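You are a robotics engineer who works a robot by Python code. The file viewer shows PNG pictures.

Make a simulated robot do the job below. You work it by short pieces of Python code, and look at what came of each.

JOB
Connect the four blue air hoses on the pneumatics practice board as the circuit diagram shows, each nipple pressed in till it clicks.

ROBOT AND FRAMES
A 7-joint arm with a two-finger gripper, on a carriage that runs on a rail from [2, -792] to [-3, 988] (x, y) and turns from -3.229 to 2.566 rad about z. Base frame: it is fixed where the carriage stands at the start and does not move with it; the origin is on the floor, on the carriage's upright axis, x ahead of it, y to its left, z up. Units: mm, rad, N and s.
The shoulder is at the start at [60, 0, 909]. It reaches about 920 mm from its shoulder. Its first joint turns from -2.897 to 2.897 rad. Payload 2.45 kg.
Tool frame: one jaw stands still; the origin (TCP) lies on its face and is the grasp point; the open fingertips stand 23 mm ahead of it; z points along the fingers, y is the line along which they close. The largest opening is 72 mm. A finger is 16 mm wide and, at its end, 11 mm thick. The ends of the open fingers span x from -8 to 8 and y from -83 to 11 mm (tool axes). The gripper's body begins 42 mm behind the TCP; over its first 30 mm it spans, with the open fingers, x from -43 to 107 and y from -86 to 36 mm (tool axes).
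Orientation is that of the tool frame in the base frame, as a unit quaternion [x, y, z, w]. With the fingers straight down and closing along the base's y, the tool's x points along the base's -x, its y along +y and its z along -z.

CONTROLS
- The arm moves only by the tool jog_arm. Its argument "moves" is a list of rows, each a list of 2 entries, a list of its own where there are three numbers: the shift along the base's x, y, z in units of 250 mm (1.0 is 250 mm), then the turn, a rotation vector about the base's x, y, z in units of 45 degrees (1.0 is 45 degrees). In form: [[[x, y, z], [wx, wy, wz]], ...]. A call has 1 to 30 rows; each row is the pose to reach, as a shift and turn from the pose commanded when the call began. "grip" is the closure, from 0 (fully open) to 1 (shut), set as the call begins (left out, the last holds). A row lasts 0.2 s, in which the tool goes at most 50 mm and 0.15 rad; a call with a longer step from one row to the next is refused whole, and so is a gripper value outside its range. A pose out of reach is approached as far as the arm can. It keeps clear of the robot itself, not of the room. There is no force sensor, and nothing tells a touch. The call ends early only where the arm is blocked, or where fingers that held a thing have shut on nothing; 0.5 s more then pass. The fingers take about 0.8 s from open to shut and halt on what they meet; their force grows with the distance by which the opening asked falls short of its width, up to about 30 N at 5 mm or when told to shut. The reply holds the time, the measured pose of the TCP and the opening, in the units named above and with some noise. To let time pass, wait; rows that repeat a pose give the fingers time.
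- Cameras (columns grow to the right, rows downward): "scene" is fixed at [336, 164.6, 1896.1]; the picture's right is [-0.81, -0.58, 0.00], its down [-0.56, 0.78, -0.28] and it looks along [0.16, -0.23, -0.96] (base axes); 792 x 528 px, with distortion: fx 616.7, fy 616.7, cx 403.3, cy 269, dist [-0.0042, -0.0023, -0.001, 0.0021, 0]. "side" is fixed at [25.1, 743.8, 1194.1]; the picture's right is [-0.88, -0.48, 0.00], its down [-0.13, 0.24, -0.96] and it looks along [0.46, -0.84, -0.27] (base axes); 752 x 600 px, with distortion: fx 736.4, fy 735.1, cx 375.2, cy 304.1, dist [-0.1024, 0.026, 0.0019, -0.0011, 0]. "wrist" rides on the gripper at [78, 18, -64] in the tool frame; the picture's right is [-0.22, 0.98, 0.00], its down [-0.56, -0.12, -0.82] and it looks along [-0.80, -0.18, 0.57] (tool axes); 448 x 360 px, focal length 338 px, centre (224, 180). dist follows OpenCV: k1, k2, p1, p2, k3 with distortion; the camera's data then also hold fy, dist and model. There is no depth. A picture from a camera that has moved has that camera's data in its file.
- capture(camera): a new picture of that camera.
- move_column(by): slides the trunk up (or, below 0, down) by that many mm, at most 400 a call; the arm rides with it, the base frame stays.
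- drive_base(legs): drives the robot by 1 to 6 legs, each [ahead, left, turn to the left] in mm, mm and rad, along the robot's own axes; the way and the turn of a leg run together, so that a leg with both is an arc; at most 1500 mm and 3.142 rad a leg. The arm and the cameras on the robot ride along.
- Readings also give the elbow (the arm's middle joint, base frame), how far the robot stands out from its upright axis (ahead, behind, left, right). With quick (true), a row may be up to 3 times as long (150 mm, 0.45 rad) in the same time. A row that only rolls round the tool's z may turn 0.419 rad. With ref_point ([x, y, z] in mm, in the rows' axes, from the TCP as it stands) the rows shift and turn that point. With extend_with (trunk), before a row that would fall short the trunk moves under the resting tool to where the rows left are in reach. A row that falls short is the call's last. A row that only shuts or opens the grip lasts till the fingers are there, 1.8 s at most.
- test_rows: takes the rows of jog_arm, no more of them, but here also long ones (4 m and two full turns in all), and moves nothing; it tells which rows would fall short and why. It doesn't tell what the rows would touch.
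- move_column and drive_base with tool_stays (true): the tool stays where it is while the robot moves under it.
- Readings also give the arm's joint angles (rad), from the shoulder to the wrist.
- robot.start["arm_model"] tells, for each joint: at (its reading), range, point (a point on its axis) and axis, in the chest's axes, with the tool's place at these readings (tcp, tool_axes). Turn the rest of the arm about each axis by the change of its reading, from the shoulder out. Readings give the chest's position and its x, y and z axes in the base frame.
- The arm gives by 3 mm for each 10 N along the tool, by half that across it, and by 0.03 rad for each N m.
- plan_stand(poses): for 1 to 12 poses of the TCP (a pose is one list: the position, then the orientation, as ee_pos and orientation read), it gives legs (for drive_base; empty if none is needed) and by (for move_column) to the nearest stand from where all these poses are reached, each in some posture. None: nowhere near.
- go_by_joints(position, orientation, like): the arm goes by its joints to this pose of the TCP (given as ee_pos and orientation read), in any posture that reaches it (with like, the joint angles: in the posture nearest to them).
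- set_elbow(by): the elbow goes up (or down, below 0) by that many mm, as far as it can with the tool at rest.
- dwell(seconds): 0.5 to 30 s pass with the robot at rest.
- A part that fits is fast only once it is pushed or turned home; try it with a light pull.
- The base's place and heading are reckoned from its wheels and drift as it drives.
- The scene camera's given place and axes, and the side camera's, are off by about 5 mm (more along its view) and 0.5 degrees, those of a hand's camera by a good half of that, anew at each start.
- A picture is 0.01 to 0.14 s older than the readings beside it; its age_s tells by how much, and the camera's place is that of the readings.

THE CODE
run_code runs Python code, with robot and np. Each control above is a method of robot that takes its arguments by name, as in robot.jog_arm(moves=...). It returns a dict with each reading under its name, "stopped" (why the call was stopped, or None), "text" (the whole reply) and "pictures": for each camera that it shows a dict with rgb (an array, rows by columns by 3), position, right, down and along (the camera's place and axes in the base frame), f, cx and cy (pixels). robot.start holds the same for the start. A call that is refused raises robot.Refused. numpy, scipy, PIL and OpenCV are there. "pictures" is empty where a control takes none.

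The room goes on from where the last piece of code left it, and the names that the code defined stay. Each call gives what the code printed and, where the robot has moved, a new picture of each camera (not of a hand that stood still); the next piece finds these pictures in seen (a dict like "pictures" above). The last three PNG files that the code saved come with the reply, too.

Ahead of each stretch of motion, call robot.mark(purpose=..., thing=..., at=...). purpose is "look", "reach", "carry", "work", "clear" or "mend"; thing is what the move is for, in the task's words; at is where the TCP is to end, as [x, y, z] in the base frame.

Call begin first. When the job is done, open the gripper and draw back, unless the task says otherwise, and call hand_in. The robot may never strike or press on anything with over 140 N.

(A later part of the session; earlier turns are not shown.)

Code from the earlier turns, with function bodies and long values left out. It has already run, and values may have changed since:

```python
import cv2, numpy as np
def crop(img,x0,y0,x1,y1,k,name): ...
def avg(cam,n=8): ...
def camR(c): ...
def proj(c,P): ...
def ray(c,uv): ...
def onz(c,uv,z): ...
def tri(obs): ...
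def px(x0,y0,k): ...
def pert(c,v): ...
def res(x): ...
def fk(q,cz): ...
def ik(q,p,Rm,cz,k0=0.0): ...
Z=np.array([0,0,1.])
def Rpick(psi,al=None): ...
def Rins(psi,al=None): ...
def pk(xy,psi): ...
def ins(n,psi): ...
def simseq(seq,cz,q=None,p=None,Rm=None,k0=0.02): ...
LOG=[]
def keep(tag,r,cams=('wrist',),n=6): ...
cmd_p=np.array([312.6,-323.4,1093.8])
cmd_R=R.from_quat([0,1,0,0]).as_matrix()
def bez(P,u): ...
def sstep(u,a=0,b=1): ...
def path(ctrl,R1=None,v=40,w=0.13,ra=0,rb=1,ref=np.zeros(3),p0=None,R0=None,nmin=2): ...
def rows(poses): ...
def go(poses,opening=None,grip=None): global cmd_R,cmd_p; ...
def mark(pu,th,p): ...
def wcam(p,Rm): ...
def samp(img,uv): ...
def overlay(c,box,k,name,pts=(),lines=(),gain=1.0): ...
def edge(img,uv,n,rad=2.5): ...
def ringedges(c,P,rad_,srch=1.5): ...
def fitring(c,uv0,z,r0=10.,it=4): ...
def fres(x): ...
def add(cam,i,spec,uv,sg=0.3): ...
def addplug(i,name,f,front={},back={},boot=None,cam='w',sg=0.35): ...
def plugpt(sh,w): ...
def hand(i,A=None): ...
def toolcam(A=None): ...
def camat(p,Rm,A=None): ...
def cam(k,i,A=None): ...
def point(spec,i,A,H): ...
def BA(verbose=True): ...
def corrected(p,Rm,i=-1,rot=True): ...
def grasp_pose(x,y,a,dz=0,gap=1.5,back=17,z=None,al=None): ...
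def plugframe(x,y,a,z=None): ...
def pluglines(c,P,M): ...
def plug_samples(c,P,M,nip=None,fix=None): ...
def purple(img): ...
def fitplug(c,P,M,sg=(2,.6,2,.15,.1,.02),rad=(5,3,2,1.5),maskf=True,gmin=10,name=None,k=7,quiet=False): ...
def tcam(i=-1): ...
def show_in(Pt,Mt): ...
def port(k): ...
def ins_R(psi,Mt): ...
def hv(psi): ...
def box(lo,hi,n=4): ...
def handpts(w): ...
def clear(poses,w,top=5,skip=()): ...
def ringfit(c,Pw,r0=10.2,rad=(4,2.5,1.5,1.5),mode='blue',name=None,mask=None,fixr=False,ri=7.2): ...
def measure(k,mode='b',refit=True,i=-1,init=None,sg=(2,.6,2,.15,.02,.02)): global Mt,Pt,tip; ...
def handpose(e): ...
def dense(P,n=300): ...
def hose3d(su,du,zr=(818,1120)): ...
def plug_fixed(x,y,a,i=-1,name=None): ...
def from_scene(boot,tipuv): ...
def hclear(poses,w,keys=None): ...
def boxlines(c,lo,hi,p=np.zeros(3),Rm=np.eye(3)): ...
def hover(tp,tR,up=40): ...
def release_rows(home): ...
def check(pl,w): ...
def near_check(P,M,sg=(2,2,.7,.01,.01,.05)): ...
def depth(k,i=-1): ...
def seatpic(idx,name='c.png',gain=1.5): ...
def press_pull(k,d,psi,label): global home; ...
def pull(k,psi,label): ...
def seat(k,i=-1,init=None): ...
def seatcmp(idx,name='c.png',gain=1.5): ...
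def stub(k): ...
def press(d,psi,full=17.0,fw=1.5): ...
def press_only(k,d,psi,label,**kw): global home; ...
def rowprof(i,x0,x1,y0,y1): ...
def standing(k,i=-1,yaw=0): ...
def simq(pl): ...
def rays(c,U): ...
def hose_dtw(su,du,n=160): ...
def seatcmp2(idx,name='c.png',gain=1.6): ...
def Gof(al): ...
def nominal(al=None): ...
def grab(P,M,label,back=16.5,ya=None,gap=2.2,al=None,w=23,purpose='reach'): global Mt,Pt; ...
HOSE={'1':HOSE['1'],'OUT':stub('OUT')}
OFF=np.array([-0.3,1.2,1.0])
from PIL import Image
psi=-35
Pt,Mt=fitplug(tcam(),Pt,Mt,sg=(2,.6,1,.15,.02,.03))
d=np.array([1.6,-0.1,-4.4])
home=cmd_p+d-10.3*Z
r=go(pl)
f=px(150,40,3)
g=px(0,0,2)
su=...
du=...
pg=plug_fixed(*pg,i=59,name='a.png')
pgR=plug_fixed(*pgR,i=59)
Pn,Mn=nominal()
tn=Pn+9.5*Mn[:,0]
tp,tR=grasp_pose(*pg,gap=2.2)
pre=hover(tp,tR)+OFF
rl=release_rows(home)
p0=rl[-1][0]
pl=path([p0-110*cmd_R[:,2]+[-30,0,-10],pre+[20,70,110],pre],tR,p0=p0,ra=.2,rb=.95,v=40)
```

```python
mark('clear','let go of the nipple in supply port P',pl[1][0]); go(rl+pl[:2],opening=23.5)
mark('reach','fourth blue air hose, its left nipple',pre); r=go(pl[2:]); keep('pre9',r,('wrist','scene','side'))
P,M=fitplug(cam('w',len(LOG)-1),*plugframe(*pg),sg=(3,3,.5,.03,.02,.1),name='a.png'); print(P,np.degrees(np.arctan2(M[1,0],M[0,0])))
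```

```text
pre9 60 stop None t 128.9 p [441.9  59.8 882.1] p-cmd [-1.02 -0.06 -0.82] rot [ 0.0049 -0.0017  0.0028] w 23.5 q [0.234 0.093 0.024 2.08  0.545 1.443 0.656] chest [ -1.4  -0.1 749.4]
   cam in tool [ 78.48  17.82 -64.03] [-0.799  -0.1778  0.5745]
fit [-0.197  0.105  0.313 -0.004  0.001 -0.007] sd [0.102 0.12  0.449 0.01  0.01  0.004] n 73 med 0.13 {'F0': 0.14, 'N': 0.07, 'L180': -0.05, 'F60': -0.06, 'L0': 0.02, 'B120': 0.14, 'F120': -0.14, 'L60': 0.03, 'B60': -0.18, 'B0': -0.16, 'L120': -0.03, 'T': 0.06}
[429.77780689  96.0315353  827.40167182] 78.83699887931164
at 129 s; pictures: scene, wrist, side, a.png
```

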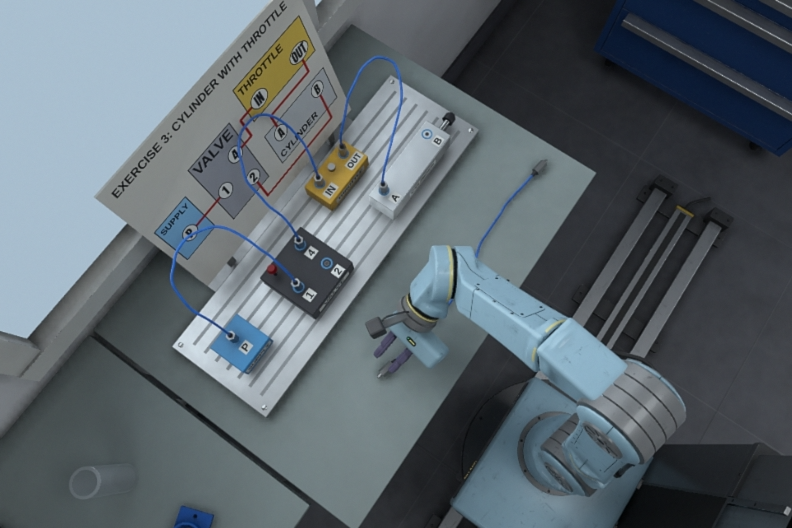

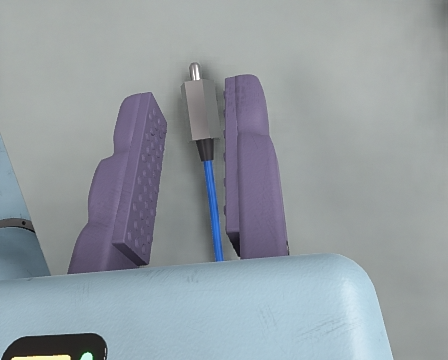

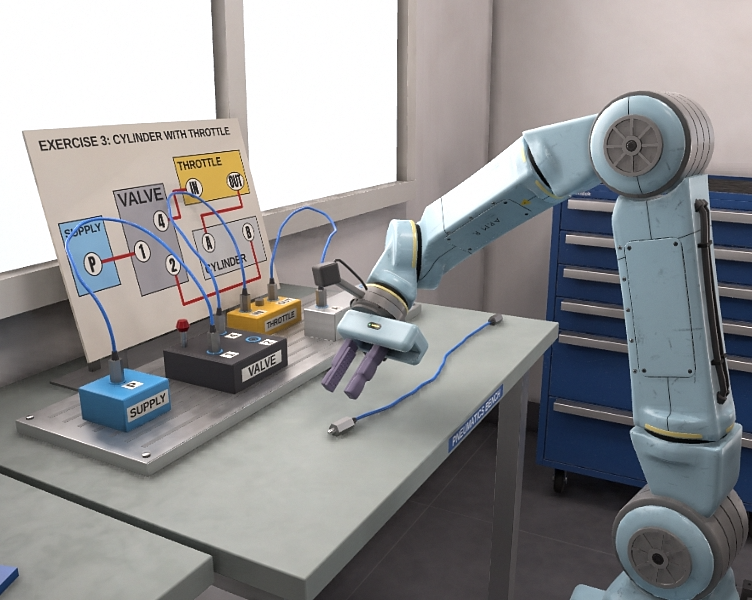

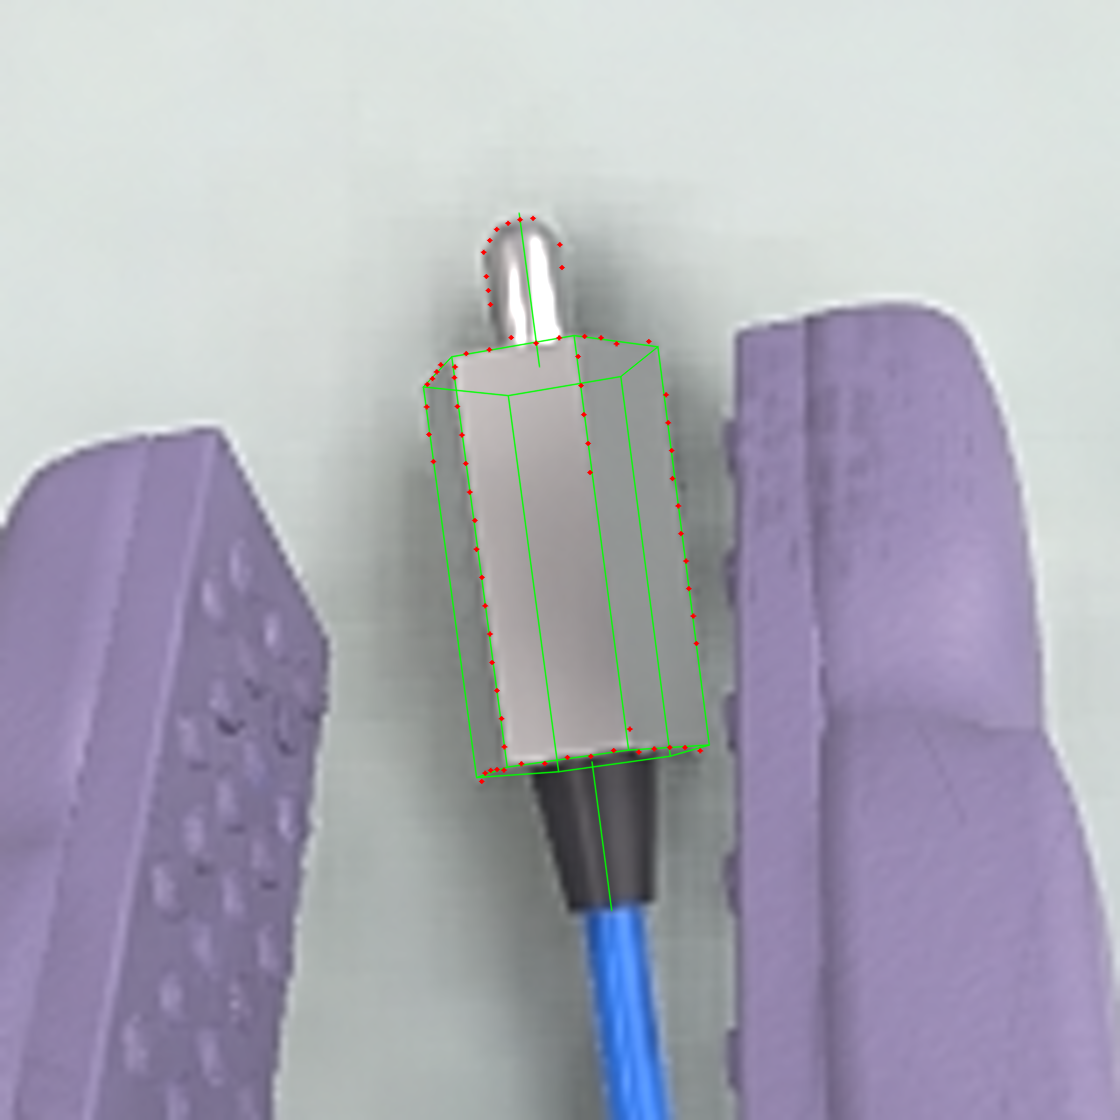

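```python
grab(P,M,'fourth blue air hose, its left nipple')
tip=Pt+9.5*Mt[:,0]; psi=-30; R1=ins_R(psi,Mt); t0=cmd_p+cmd_R@tip; goal=port('2')+5*Z+OFF+[1.2,0,0]
pl=path([t0+[10,-25,105],goal+[-50,15,85],goal],R1,ref=tip,ra=0.06,rb=0.75,v=35,w=0.125)
check(pl,15); print(simq(pl)[::4].round(2),simq(pl)[-1].round(2))
for p_,R_ in pl: print((p_+R_@tip).round(0),np.linalg.norm(p_+R_@(Pt-36*Mt[:,0])-[414,-370,827]).round(), end=' ')
```

```text
clearance [(('fix', 'board'), (95.4, 0)), (('body', 'board'), (96.5, 0)), (('wrist', 'board'), (101.2, 0)), (('motor', 'board'), (110.4, 0)), (('wrist', 'valve'), (116.6, 0))]
g 61 stop None t 130.0 p [435.4  65.9 843.2] p-cmd [ 0.13 -0.46  0.12] rot [ 0.0063 -0.0008  0.0041] w 23.5 q [0.225 0.126 0.026 2.178 0.635 1.335 0.59 ] chest [ -1.4  -0.1 749.4]
   cam in tool [ 77.74  18.25 -64.18] [-0.8009 -0.1759  0.5726]
centre [ -4.41 -11.07  18.53] tip [ 12.52 -11.06  39.24] alpha 50.74 side 0.03
shift to ideal [-2.34  0.41 -0.48]
c 62 stop None t 130.7 p [432.7  65.6 841.3] p-cmd [-0.33 -1.66 -0.9 ] rot [ 0.0079 -0.003  -0.0016] w 14.6 q [0.227 0.122 0.026 2.183 0.639 1.333 0.586] chest [ -1.4  -0.2 749.4]
   cam in tool [ 79.13  18.6  -65.27] [-0.8011 -0.1784  0.5712]
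fit [ 0.467 -0.104  0.161 -0.007  0.02   0.023] sd [0.084 0.102 0.374 0.008 0.008 0.003] n 68 med 0.11 {'F0': 0.06, 'N': 0.29, 'L180': 0.13, 'F60': 0.11, 'L0': -0.11, 'F120': -0.01, 'L60': 0.08, 'B60': -0.09, 'B0': 0.61, 'L120': -0.03, 'T': -0.05}
centre [-3.6  -7.3  18.51] tip [13.19 -7.9  39.33] alpha 51.12 side -1.30
20 every row is in reach
clearance [(('fix', 'table'), (15.7, 0)), (('mov', 'table'), (15.7, 0)), (('mov', 'valve'), (21.8, 19)), (('fix', 'valve'), (22.4, 19)), (('motor', 'table'), (33.8, 0))]
hose 1 [(209, 'wrist'), (203, 'wrist'), (197, 'wrist'), (192, 'wrist'), (186, 'body'), (181, 'body'), (177, 'body'), (174, 'body'), (169, 'fix'), (162, 'fix'), (155, 'fix'), (148, 'fix'), (141, 'fix'), (134, 'fix'), (125, 'fix'), (115, 'fix'), (102, 'fix'), (73, 'fix'), (51, 'fix'), (42, 'fix')]
hose P1 [(151, 'cam'), (150, 'cam'), (151, 'cam'), (152, 'cam'), (145, 'wrist'), (137, 'wrist'), (131, 'wrist'), (124, 'body'), (117, 'body'), (110, 'body'), (104, 'body'), (96, 'fix'), (89, 'fix'), (82, 'fix'), (74, 'fix'), (65, 'fix'), (55, 'fix'), (44, 'fix'), (30, 'body'), (26, 'body')]
hose OA [(156, 'wrist'), (156, 'wrist'), (161, 'wrist'), (168, 'wrist'), (178, 'wrist'), (186, 'motor'), (188, 'motor'), (189, 'motor'), (191, 'motor'), (194, 'motor'), (195, 'motor'), (195, 'motor'), (196, 'motor'), (191, 'mov'), (183, 'mov'), (175, 'mov'), (166, 'mov'), (149, 'body'), (128, 'body'), (120, 'body')]
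[[ 0.23  0.11  0.02  2.15  0.6   1.37  0.62]
 [ 0.17  0.07  0.06  1.86  0.2   1.42  0.72]
 [ 0.09  0.08  0.11  1.68 -0.17  1.4   0.71]
 [ 0.    0.09  0.16  1.63 -0.51  1.28  0.7 ]
 [-0.06  0.11  0.17  1.7  -0.85  1.04  0.77]] [-0.04  0.24  0.14  1.67 -0.88  0.9   0.83]
[435. 103. 841.] 428.0 [440.  97. 860.] 424.0 [446.  91. 873.] 421.0 [452.  86. 884.] 419.0 [459.  81. 892.] 419.0 [465.  77. 900.] 419.0 [472.  72. 906.] 421.0 [479.  68. 911.] 422.0 [486.  63. 916.] 425.0 [494.  59. 920.] 427.0 [501.  54. 923.] 430.0 [509.  49. 926.] 433.0 [518.  45. 928.] 435.0 [527.  40. 929.] 438.0 [537.  35. 930.] 440.0 [549.  29. 929.] 442.0 [563.  22. 926.] 443.0 [588.  11. 913.] 439.0 [607.   3. 894.] 435.0 [615.   0. 882.] 433.0
at 131 s; pictures: scene, wrist, side, a.png
```

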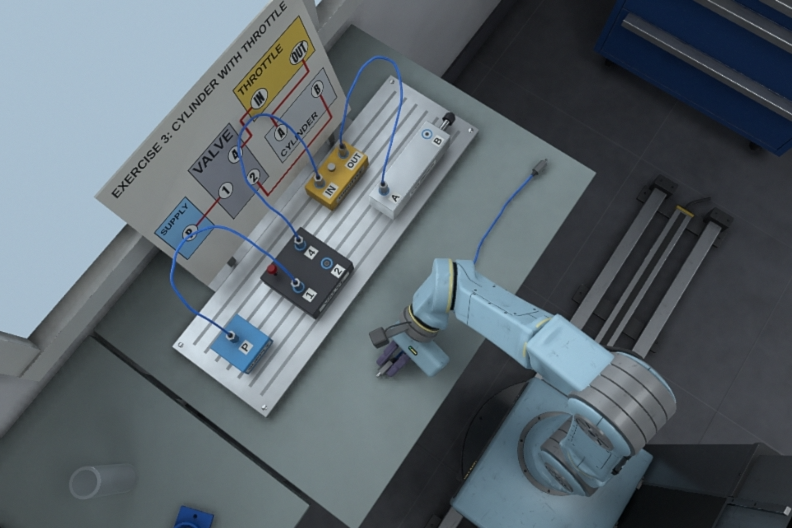

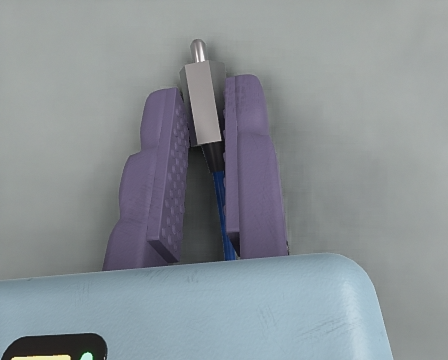

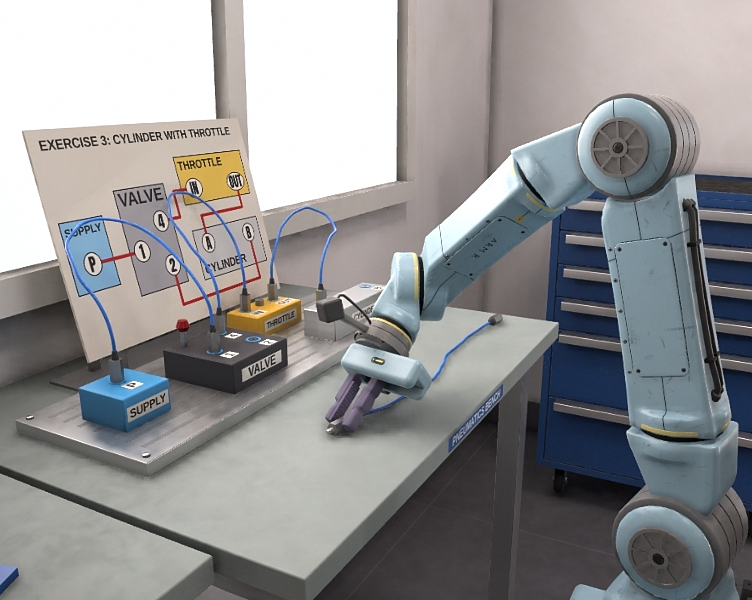

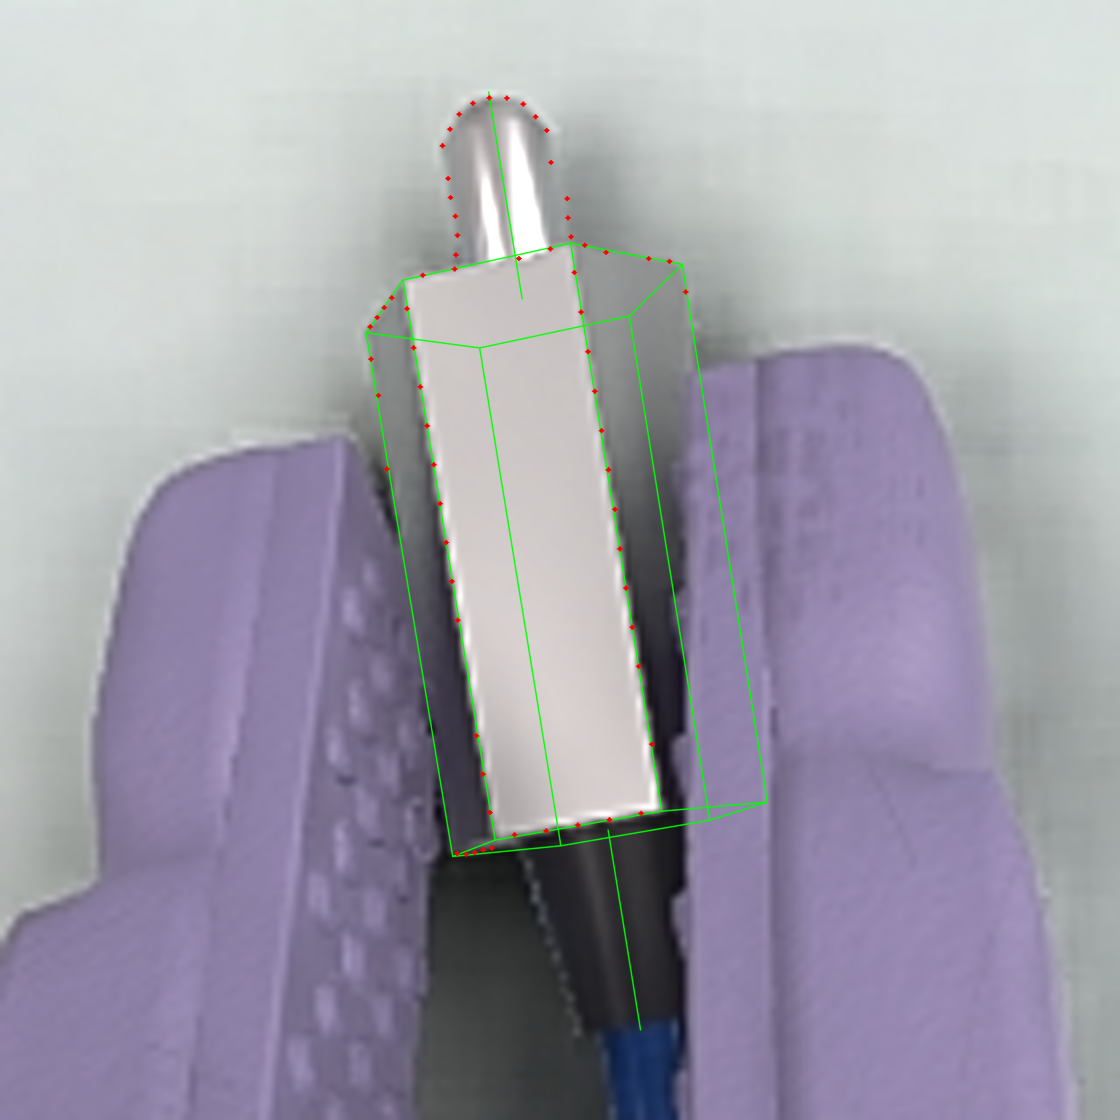

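```python
Mh=(Mt+nominal()[1])/2; Mh/=np.linalg.norm(Mh,axis=0); R1=ins_R(psi,Mh)
pl=path([t0+[10,-25,105],goal+[-50,15,85],goal],R1,ref=tip,ra=0.06,rb=0.75,v=35,w=0.125)
mark('carry','fourth blue air hose, nipple to valve port 2',pl[-1][0])
r=go(pl); keep('over2',r,('wrist','scene','side'),n=10)
uv,d1,d2_=measure('2',mode='b',init=(Pt,Mt),sg=(2,.6,1,.15,.02,.03))
```

```text
over2 63 stop None t 135.2 p [604.5  14.7 920. ] p-cmd [-1.78  0.43 -0.83] rot [0.002  0.0002 0.0018] w 14.6 q [ 0.     0.237  0.194  1.684 -0.922  0.906  0.855] chest [ -1.4  -0.1 749.2]
   cam in tool [ 77.84  17.53 -64.87] [-0.8011 -0.1803  0.5708]
fit [ 0.209  0.238 -0.603  0.023 -0.016 -0.012] sd [0.093 0.084 0.325 0.009 0.012 0.004] n 77 med 0.14 {'F0': -0.01, 'N': -0.02, 'L180': 0.14, 'F60': 0.16, 'L0': -0.1, 'F120': 0.0, 'L60': 0.02, 'B60': 0.41, 'B0': -0.06, 'L120': -0.05, 'T': 0.09}
centre [-3.94 -7.53 19.05] tip [13.18 -7.82 39.6 ] alpha 50.21 side -0.60
tip [613.6    0.62 881.82] axis [-0.004  0.005 -1.   ] port-tip by pose [ 0.87 -1.41 -5.57]
ring [ 0.22  0.52 -0.62 -0.28] dist 128.0 n 90 rms 0.2 uv [194.48  26.04]
port-tip by ring [ 0.72 -0.99 -4.86]
ring [ 0.22  0.52 -0.   -0.27] dist 128.0 n 90 rms 0.21 uv [194.47  26.02]
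port-tip by ray [ 1.15 -1.37 -5.09]
at 135 s; pictures: scene, wrist, side, a.png, b.png
```

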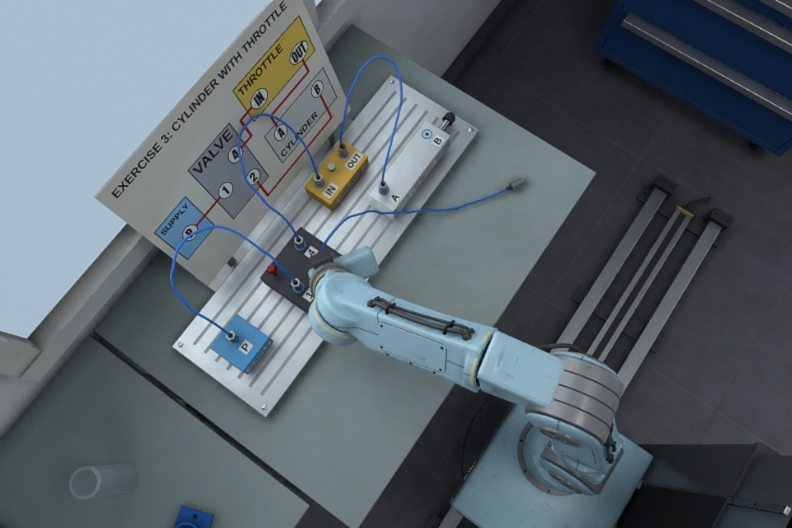

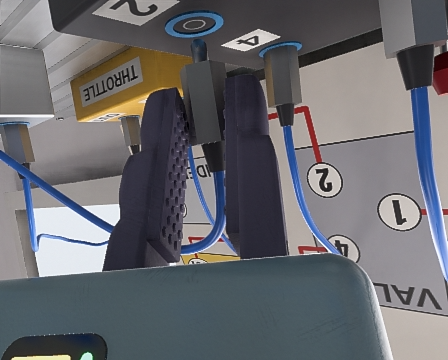

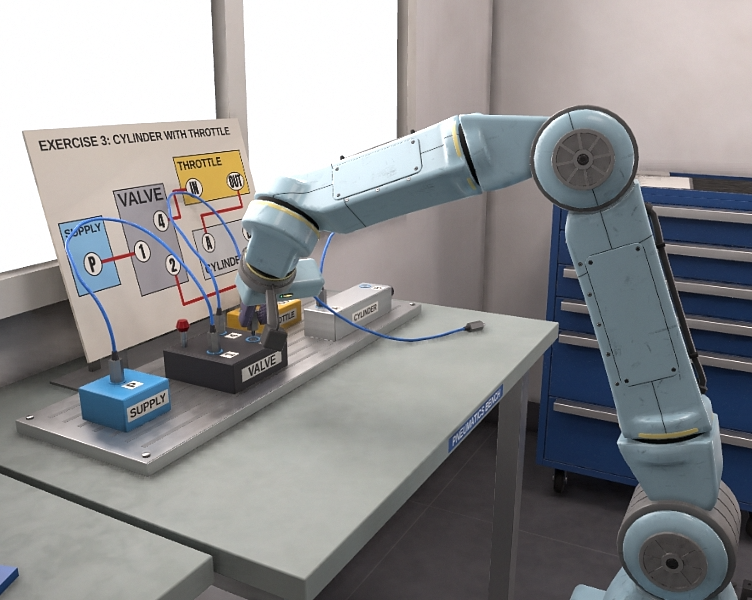

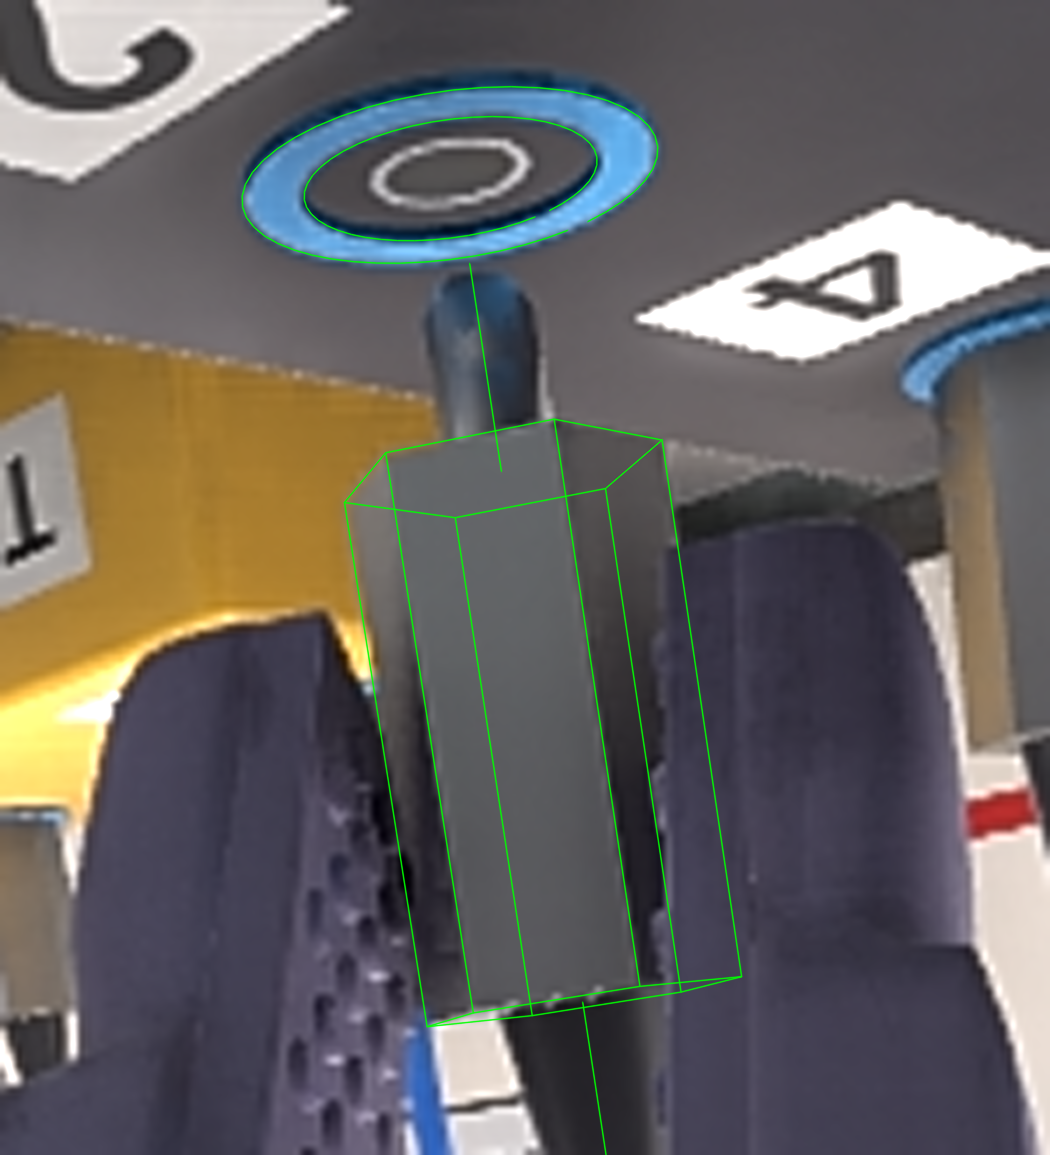

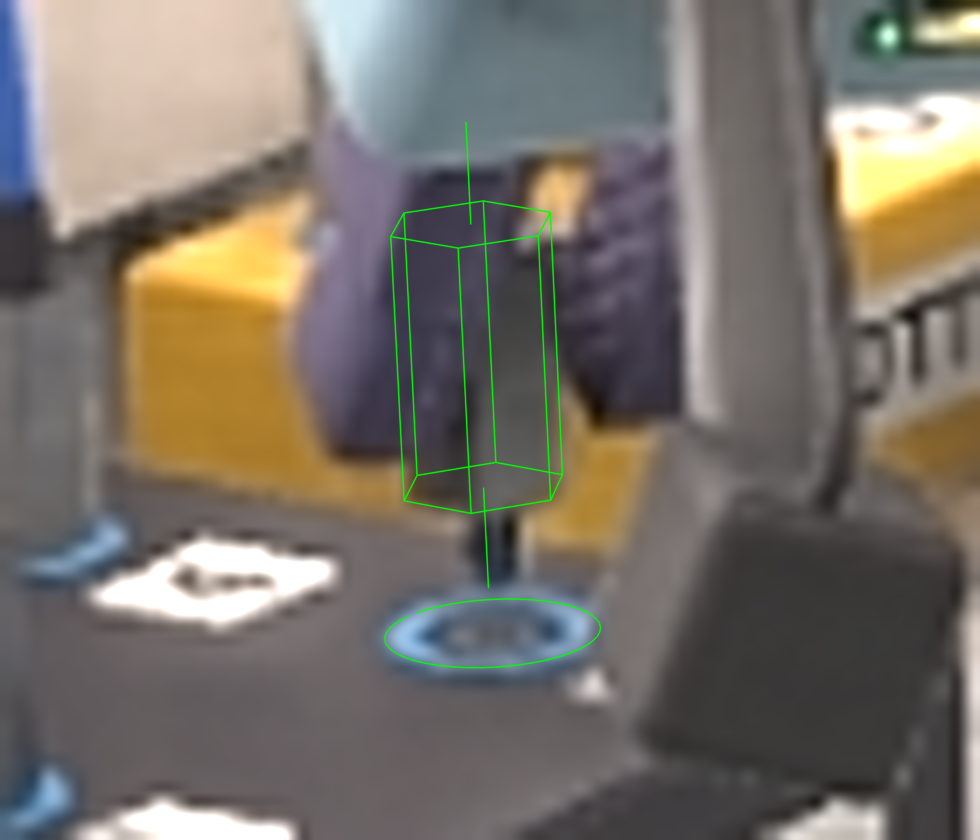

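```python
d=(d1+d2_)/2+[0.1,0.05,0]
pl=press(d,psi,full=17.5,fw=1.1); home=cmd_p+d-10.3*Z
mark('work','press the nipple into valve port 2 till it clicks',pl[-1][0])
r=go(pl); keep('press',r,('wrist',)); dp=depth('2'); print('port-tip',dp.round(2))
if dp[2]>8.9:
    pull('2',psi,'valve port 2'); seatcmp2([53,64,65])
else: seatcmp2([52,63,64])
```

```text
press 64 stop None t 136.6 p [606.7  13.4 904.9] p-cmd [-1.57  0.81  6.54] rot [-0.0062 -0.0087 -0.0004] w 14.6 q [-0.01   0.25   0.18   1.717 -0.951  0.855  0.918] chest [ -1.1   0.7 748.9]
   cam in tool [ 77.61  16.44 -64.76] [-0.7998 -0.178   0.5733]
port-tip [-1.79  0.47  9.4 ]
pull 65 stop None t 137.1 p [606.8  13.3 905. ] p-cmd [ 0.18 -0.24 -3.26] rot [-0.0003 -0.0012  0.0013] w 14.6 q [-0.005  0.248  0.183  1.714 -0.937  0.862  0.901] chest [  0.2   0.  746.8]
   cam in tool [ 77.6   16.13 -64.13] [-0.8002 -0.1786  0.5726]
port-tip [-1.26  0.66  9.32]
at 137 s; pictures: scene, wrist, side, c.png
```

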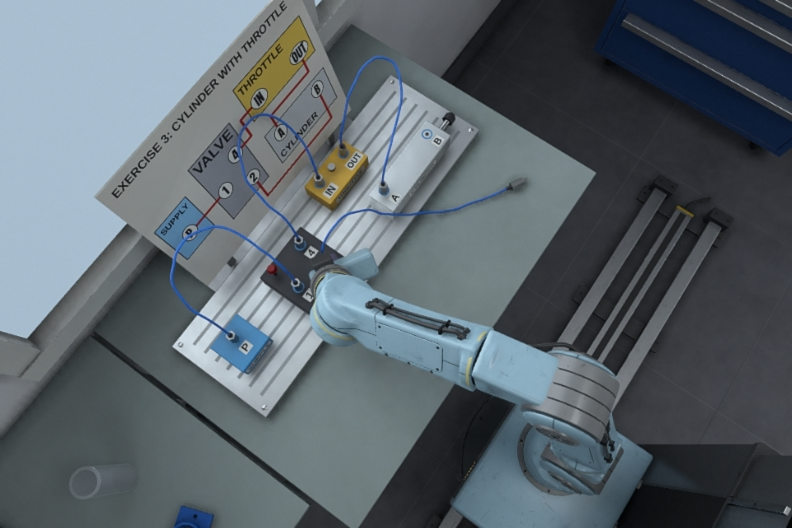

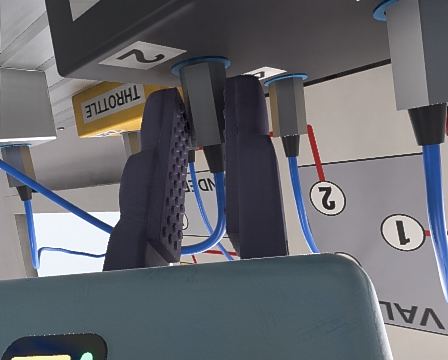

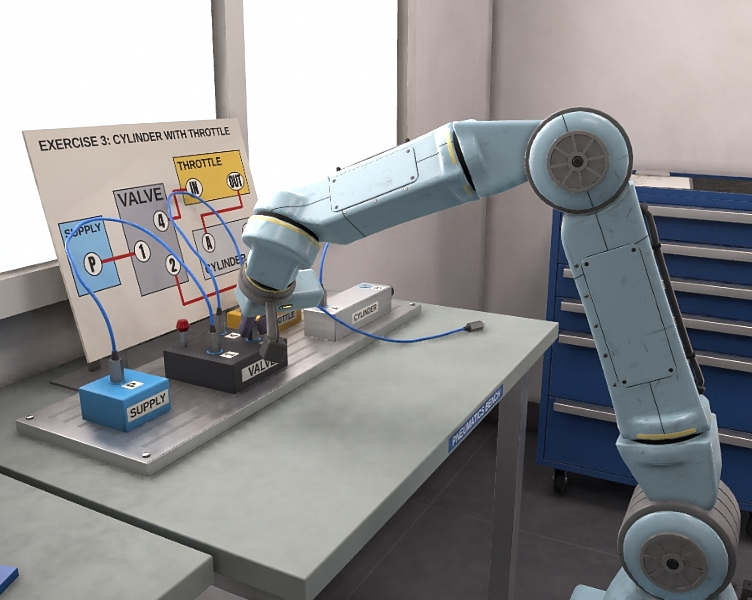

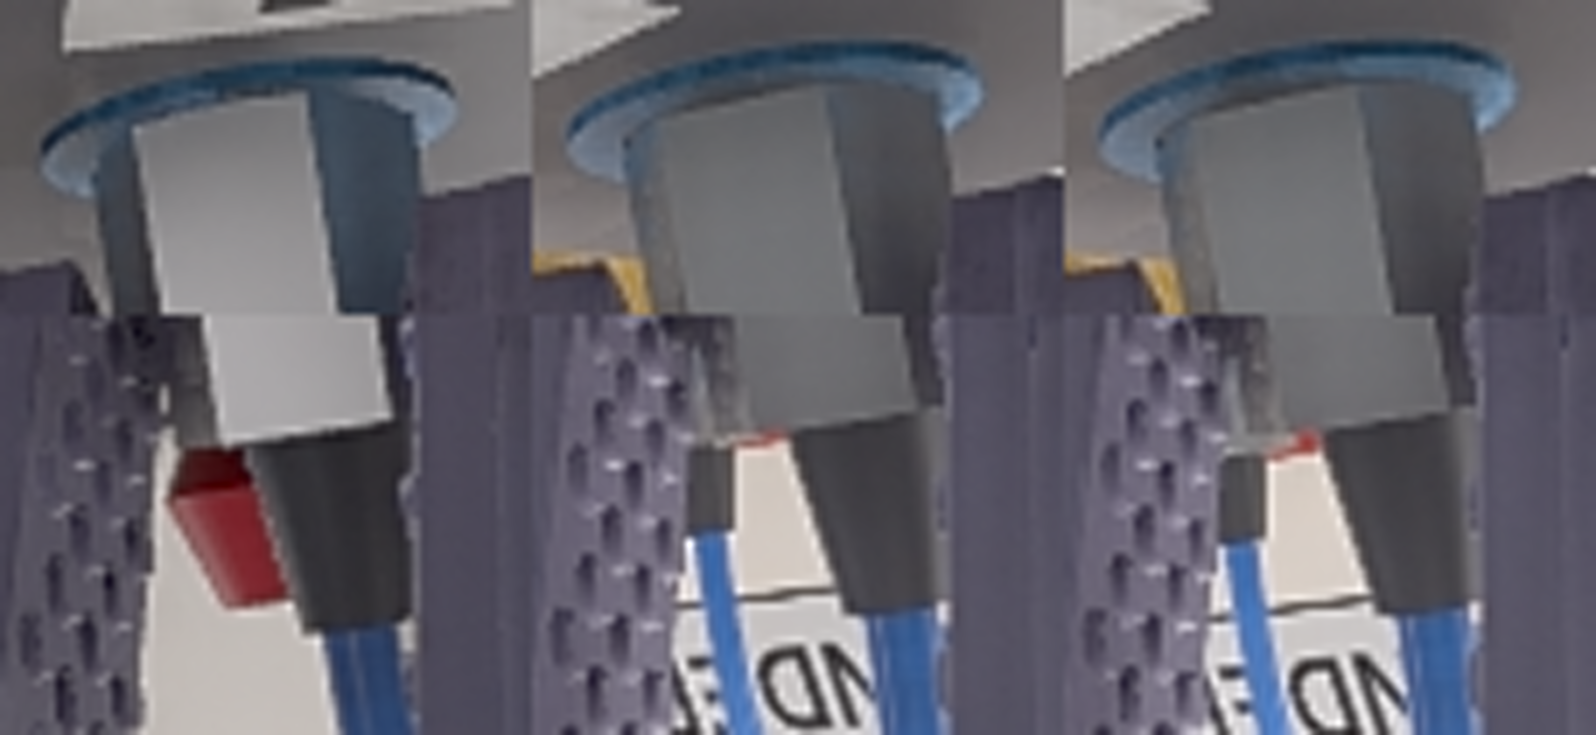

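```python
crop(LOG[65]['scene']['rgb']*1.3,300,150,550,300,5,'a.png'); crop(LOG[65]['side']['rgb'],290,280,510,370,6,'b.png')
A=cv2.resize(LOG[65]['scene']['rgb'][165:205,495:540]*1.4,None,fx=16,fy=16,interpolation=cv2.INTER_CUBIC); B=cv2.resize(LOG[65]['side']['rgb'][306:346,450:495],None,fx=16,fy=16,interpolation=cv2.INTER_CUBIC)
Image.fromarray(np.clip(np.hstack([A,B]),0,255).astype(np.uint8)).save('c.png')
```

```text
at 137 s; pictures: a.png, b.png, c.png
```

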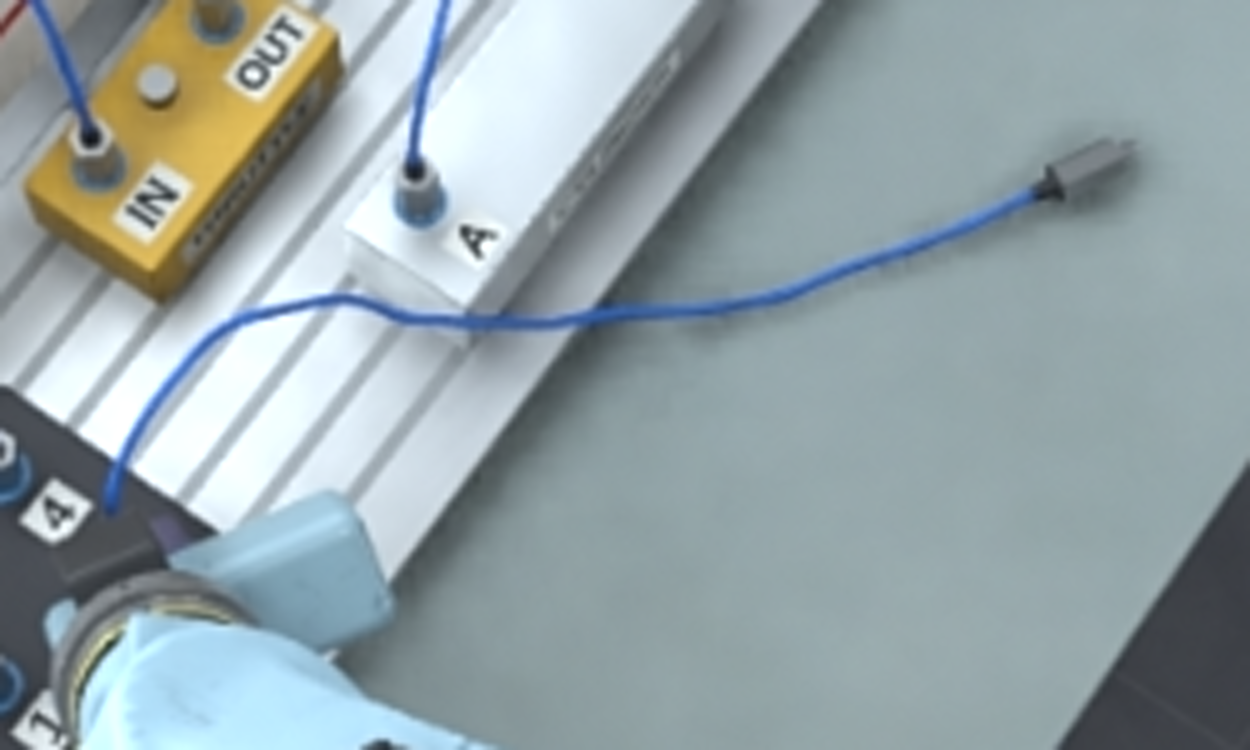

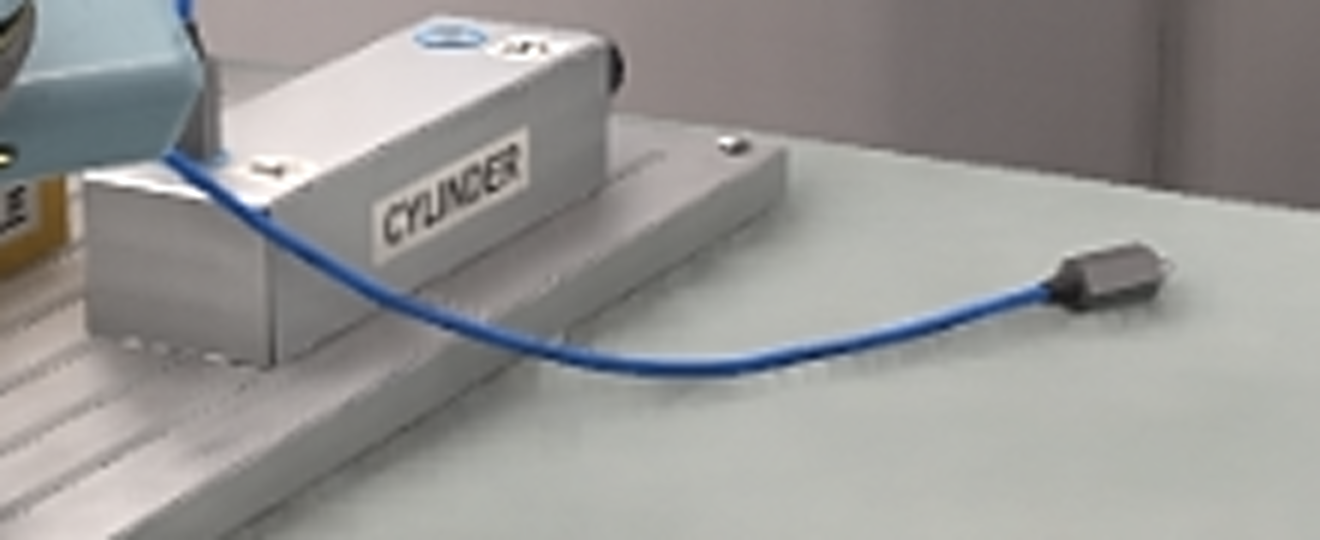

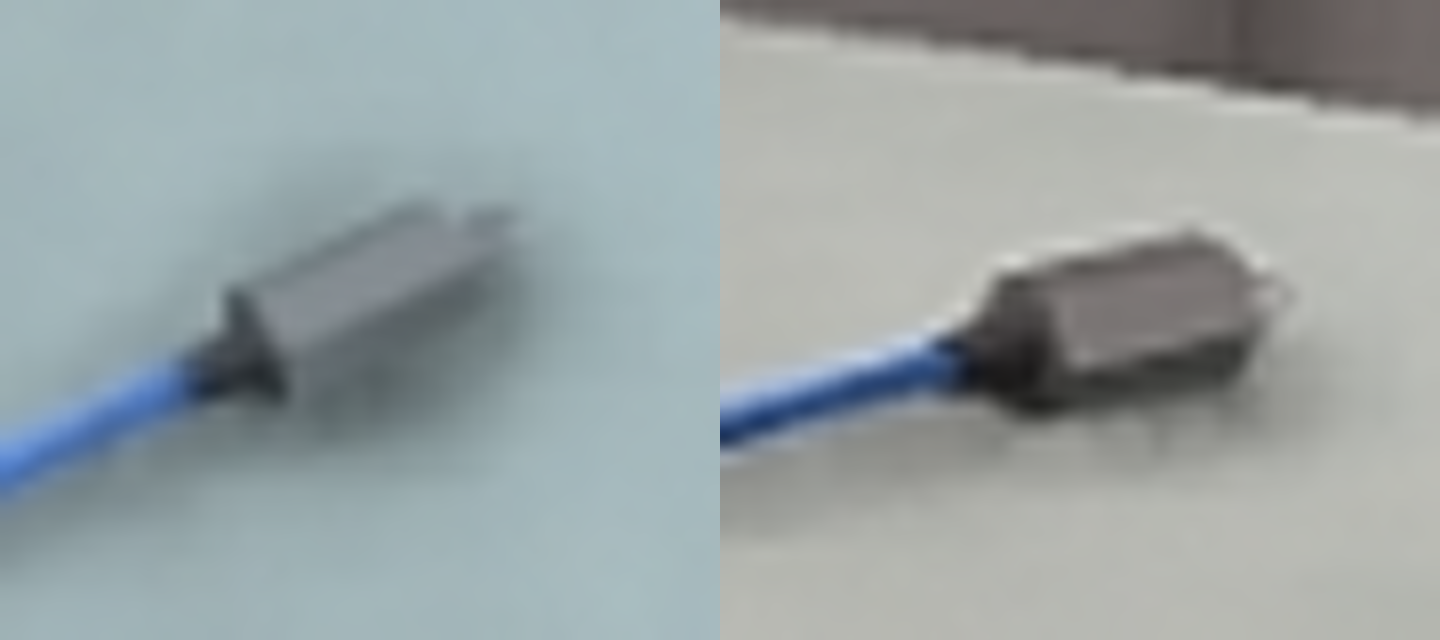

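```python
f=px(300,150,5); g=px(290,280,6)
pg=from_scene(f(1034,192),f(1140,143)); pg=plug_fixed(*pg,i=65,name='a.png'); print(pg,np.degrees(pg[2]))
c=cam('d',65); P,M=plugframe(*pg); u=proj(c,P)[0]; overlay(c,(u[0]-35,u[1]-20,u[0]+15,u[1]+20),16,'b.png',lines=pluglines(c,P,M))
su=[f(*p) for p in [(400,317),(470,323),(540,323),(620,313),(700,310),(780,294),(850,267),(940,237),(1034,192)]]
du=[g(*p) for p in [(130,120),(170,158),(250,215),(330,265),(400,305),(480,332),(560,355),(640,368),(720,368),(800,355),(900,332),(1048,292)]]
H=hose3d(su,du)
H0=np.array([port('2')+36*Z,onz(cam('s',0),f(110,505),945),onz(cam('s',0),f(160,400),948),onz(cam('s',0),f(235,322),928),onz(cam('s',0),f(345,298),895)]); H=np.r_[H0,H]; print(H0.round())
sl=np.r_[0,np.cumsum(np.linalg.norm(np.diff(H,axis=0),axis=1))]; print(sl[-1]); HOSE['2B']=np.array([np.interp(np.linspace(0,sl[-1],121),sl,H[:,k]) for k in range(3)]).T
tp,tR=grasp_pose(*pg,gap=2.2); pre=hover(tp,tR)+OFF
rl=release_rows(home); p0=rl[-1][0]; pl=path([p0-110*cmd_R[:,2]+[-25,-20,0],pre+[20,90,110],pre],tR,p0=p0,ra=.2,rb=.95,v=40)
check(rl+pl+[(tp,tR)],24); print(simq(rl+pl)[::4].round(2))
```

```text
len 45.5 yaw -118.9
fit [-1.516 -0.321  0.     0.    -0.     0.029] sd [0.177 0.181 0.01  0.001 0.001 0.014] n 97 med 0.21 {'B180': -0.24, 'F0': -0.01, 'N': -0.19, 'L180': -0.31, 'F60': -0.1, 'L0': 0.07, 'B120': 0.03, 'F120': -0.47, 'L60': 0.82, 'B60': -0.01, 'B0': -0.49, 'L120': -0.27, 'B300': 0.01, 'T': -0.06}
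[ 422.77693642 -351.10911981   -2.0459758 ] -117.22577829991515
[ 588. -124.  893.] 0.1 | [ 572. -142.  873.] 0.1 | [ 555. -163.  854.] 0.0 | [ 537. -188.  838.] 0.1 | [ 515. -209.  828.] 0.1 | [ 495. -234.  822.] 0.1 | [ 480. -258.  822.] 0.0 | [ 459. -286.  824.] 0.1 | [ 439. -321.  826.] 0.1 | 
[[ 614.   -1.  912.]
 [ 614.   -2.  945.]
 [ 622.  -39.  948.]
 [ 624.  -80.  928.]
 [ 608. -118.  895.]]
457.7357514251561
26 every row is in reach
clearance [(('fix', 'table'), (1.1, 25)), (('mov', 'table'), (1.1, 25)), (('mov', 'valve'), (7.3, 0)), (('fix', 'valve'), (7.7, 0)), (('motor', 'table'), (19.3, 25))]
hose 1 [(41, 'fix'), (41, 'fix'), (44, 'fix'), (52, 'fix'), (63, 'fix'), (85, 'fix'), (109, 'fix'), (126, 'fix'), (141, 'fix'), (156, 'fix'), (171, 'fix'), (180, 'motor'), (186, 'motor'), (193, 'motor'), (200, 'motor'), (208, 'motor'), (216, 'motor'), (217, 'wrist'), (213, 'wrist'), (207, 'wrist'), (202, 'wrist'), (200, 'wrist'), (196, 'wrist'), (194, 'wrist'), (194, 'wrist'), (181, 'wrist')]
hose P1 [(25, 'body'), (24, 'body'), (23, 'body'), (26, 'body'), (37, 'body'), (62, 'fix'), (90, 'body'), (108, 'body'), (123, 'body'), (138, 'body'), (150, 'motor'), (161, 'motor'), (173, 'motor'), (182, 'motor'), (190, 'wrist'), (190, 'wrist'), (190, 'wrist'), (189, 'wrist'), (188, 'wrist'), (189, 'wrist'), (189, 'wrist'), (191, 'wrist'), (198, 'wrist'), (212, 'wrist'), (223, 'wrist'), (229, 'wrist')]
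hose OA [(119, 'body'), (120, 'body'), (123, 'body'), (132, 'body'), (139, 'body'), (136, 'mov'), (126, 'mov'), (118, 'mov'), (113, 'mov'), (108, 'mov'), (106, 'mov'), (106, 'mov'), (107, 'mov'), (110, 'mov'), (113, 'motor'), (107, 'motor'), (103, 'motor'), (101, 'motor'), (102, 'motor'), (101, 'body'), (97, 'body'), (98, 'body'), (86, 'wrist'), (74, 'wrist'), (73, 'wrist'), (57, 'wrist')]
hose 2B [(8, 'fix'), (9, 'fix'), (11, 'fix'), (11, 'fix'), (14, 'fix'), (28, 'fix'), (49, 'fix'), (67, 'fix'), (82, 'fix'), (95, 'fix'), (105, 'fix'), (106, 'fix'), (109, 'fix'), (112, 'fix'), (116, 'fix'), (120, 'fix'), (122, 'fix'), (121, 'fix'), (116, 'mov'), (107, 'mov'), (95, 'mov'), (82, 'mov'), (66, 'mov'), (46, 'mov'), (35, 'mov'), (11, 'fix')]
[[-0.01  0.25  0.18  1.71 -0.94  0.87  0.9 ]
 [-0.02  0.19  0.2   1.71 -0.92  0.94  0.85]
 [ 0.13  0.04  0.16  1.71 -0.68  1.15  0.15]
 [ 0.22  0.09  0.11  1.61 -0.75  1.5  -0.56]
 [ 0.28  0.17  0.06  1.57 -0.98  1.73 -1.12]
 [ 0.32  0.23  0.02  1.63 -1.22  1.75 -1.52]
 [ 0.39  0.31 -0.03  1.77 -1.36  1.53 -1.59]]
at 137 s; pictures: scene, wrist, side, a.png, b.png
```

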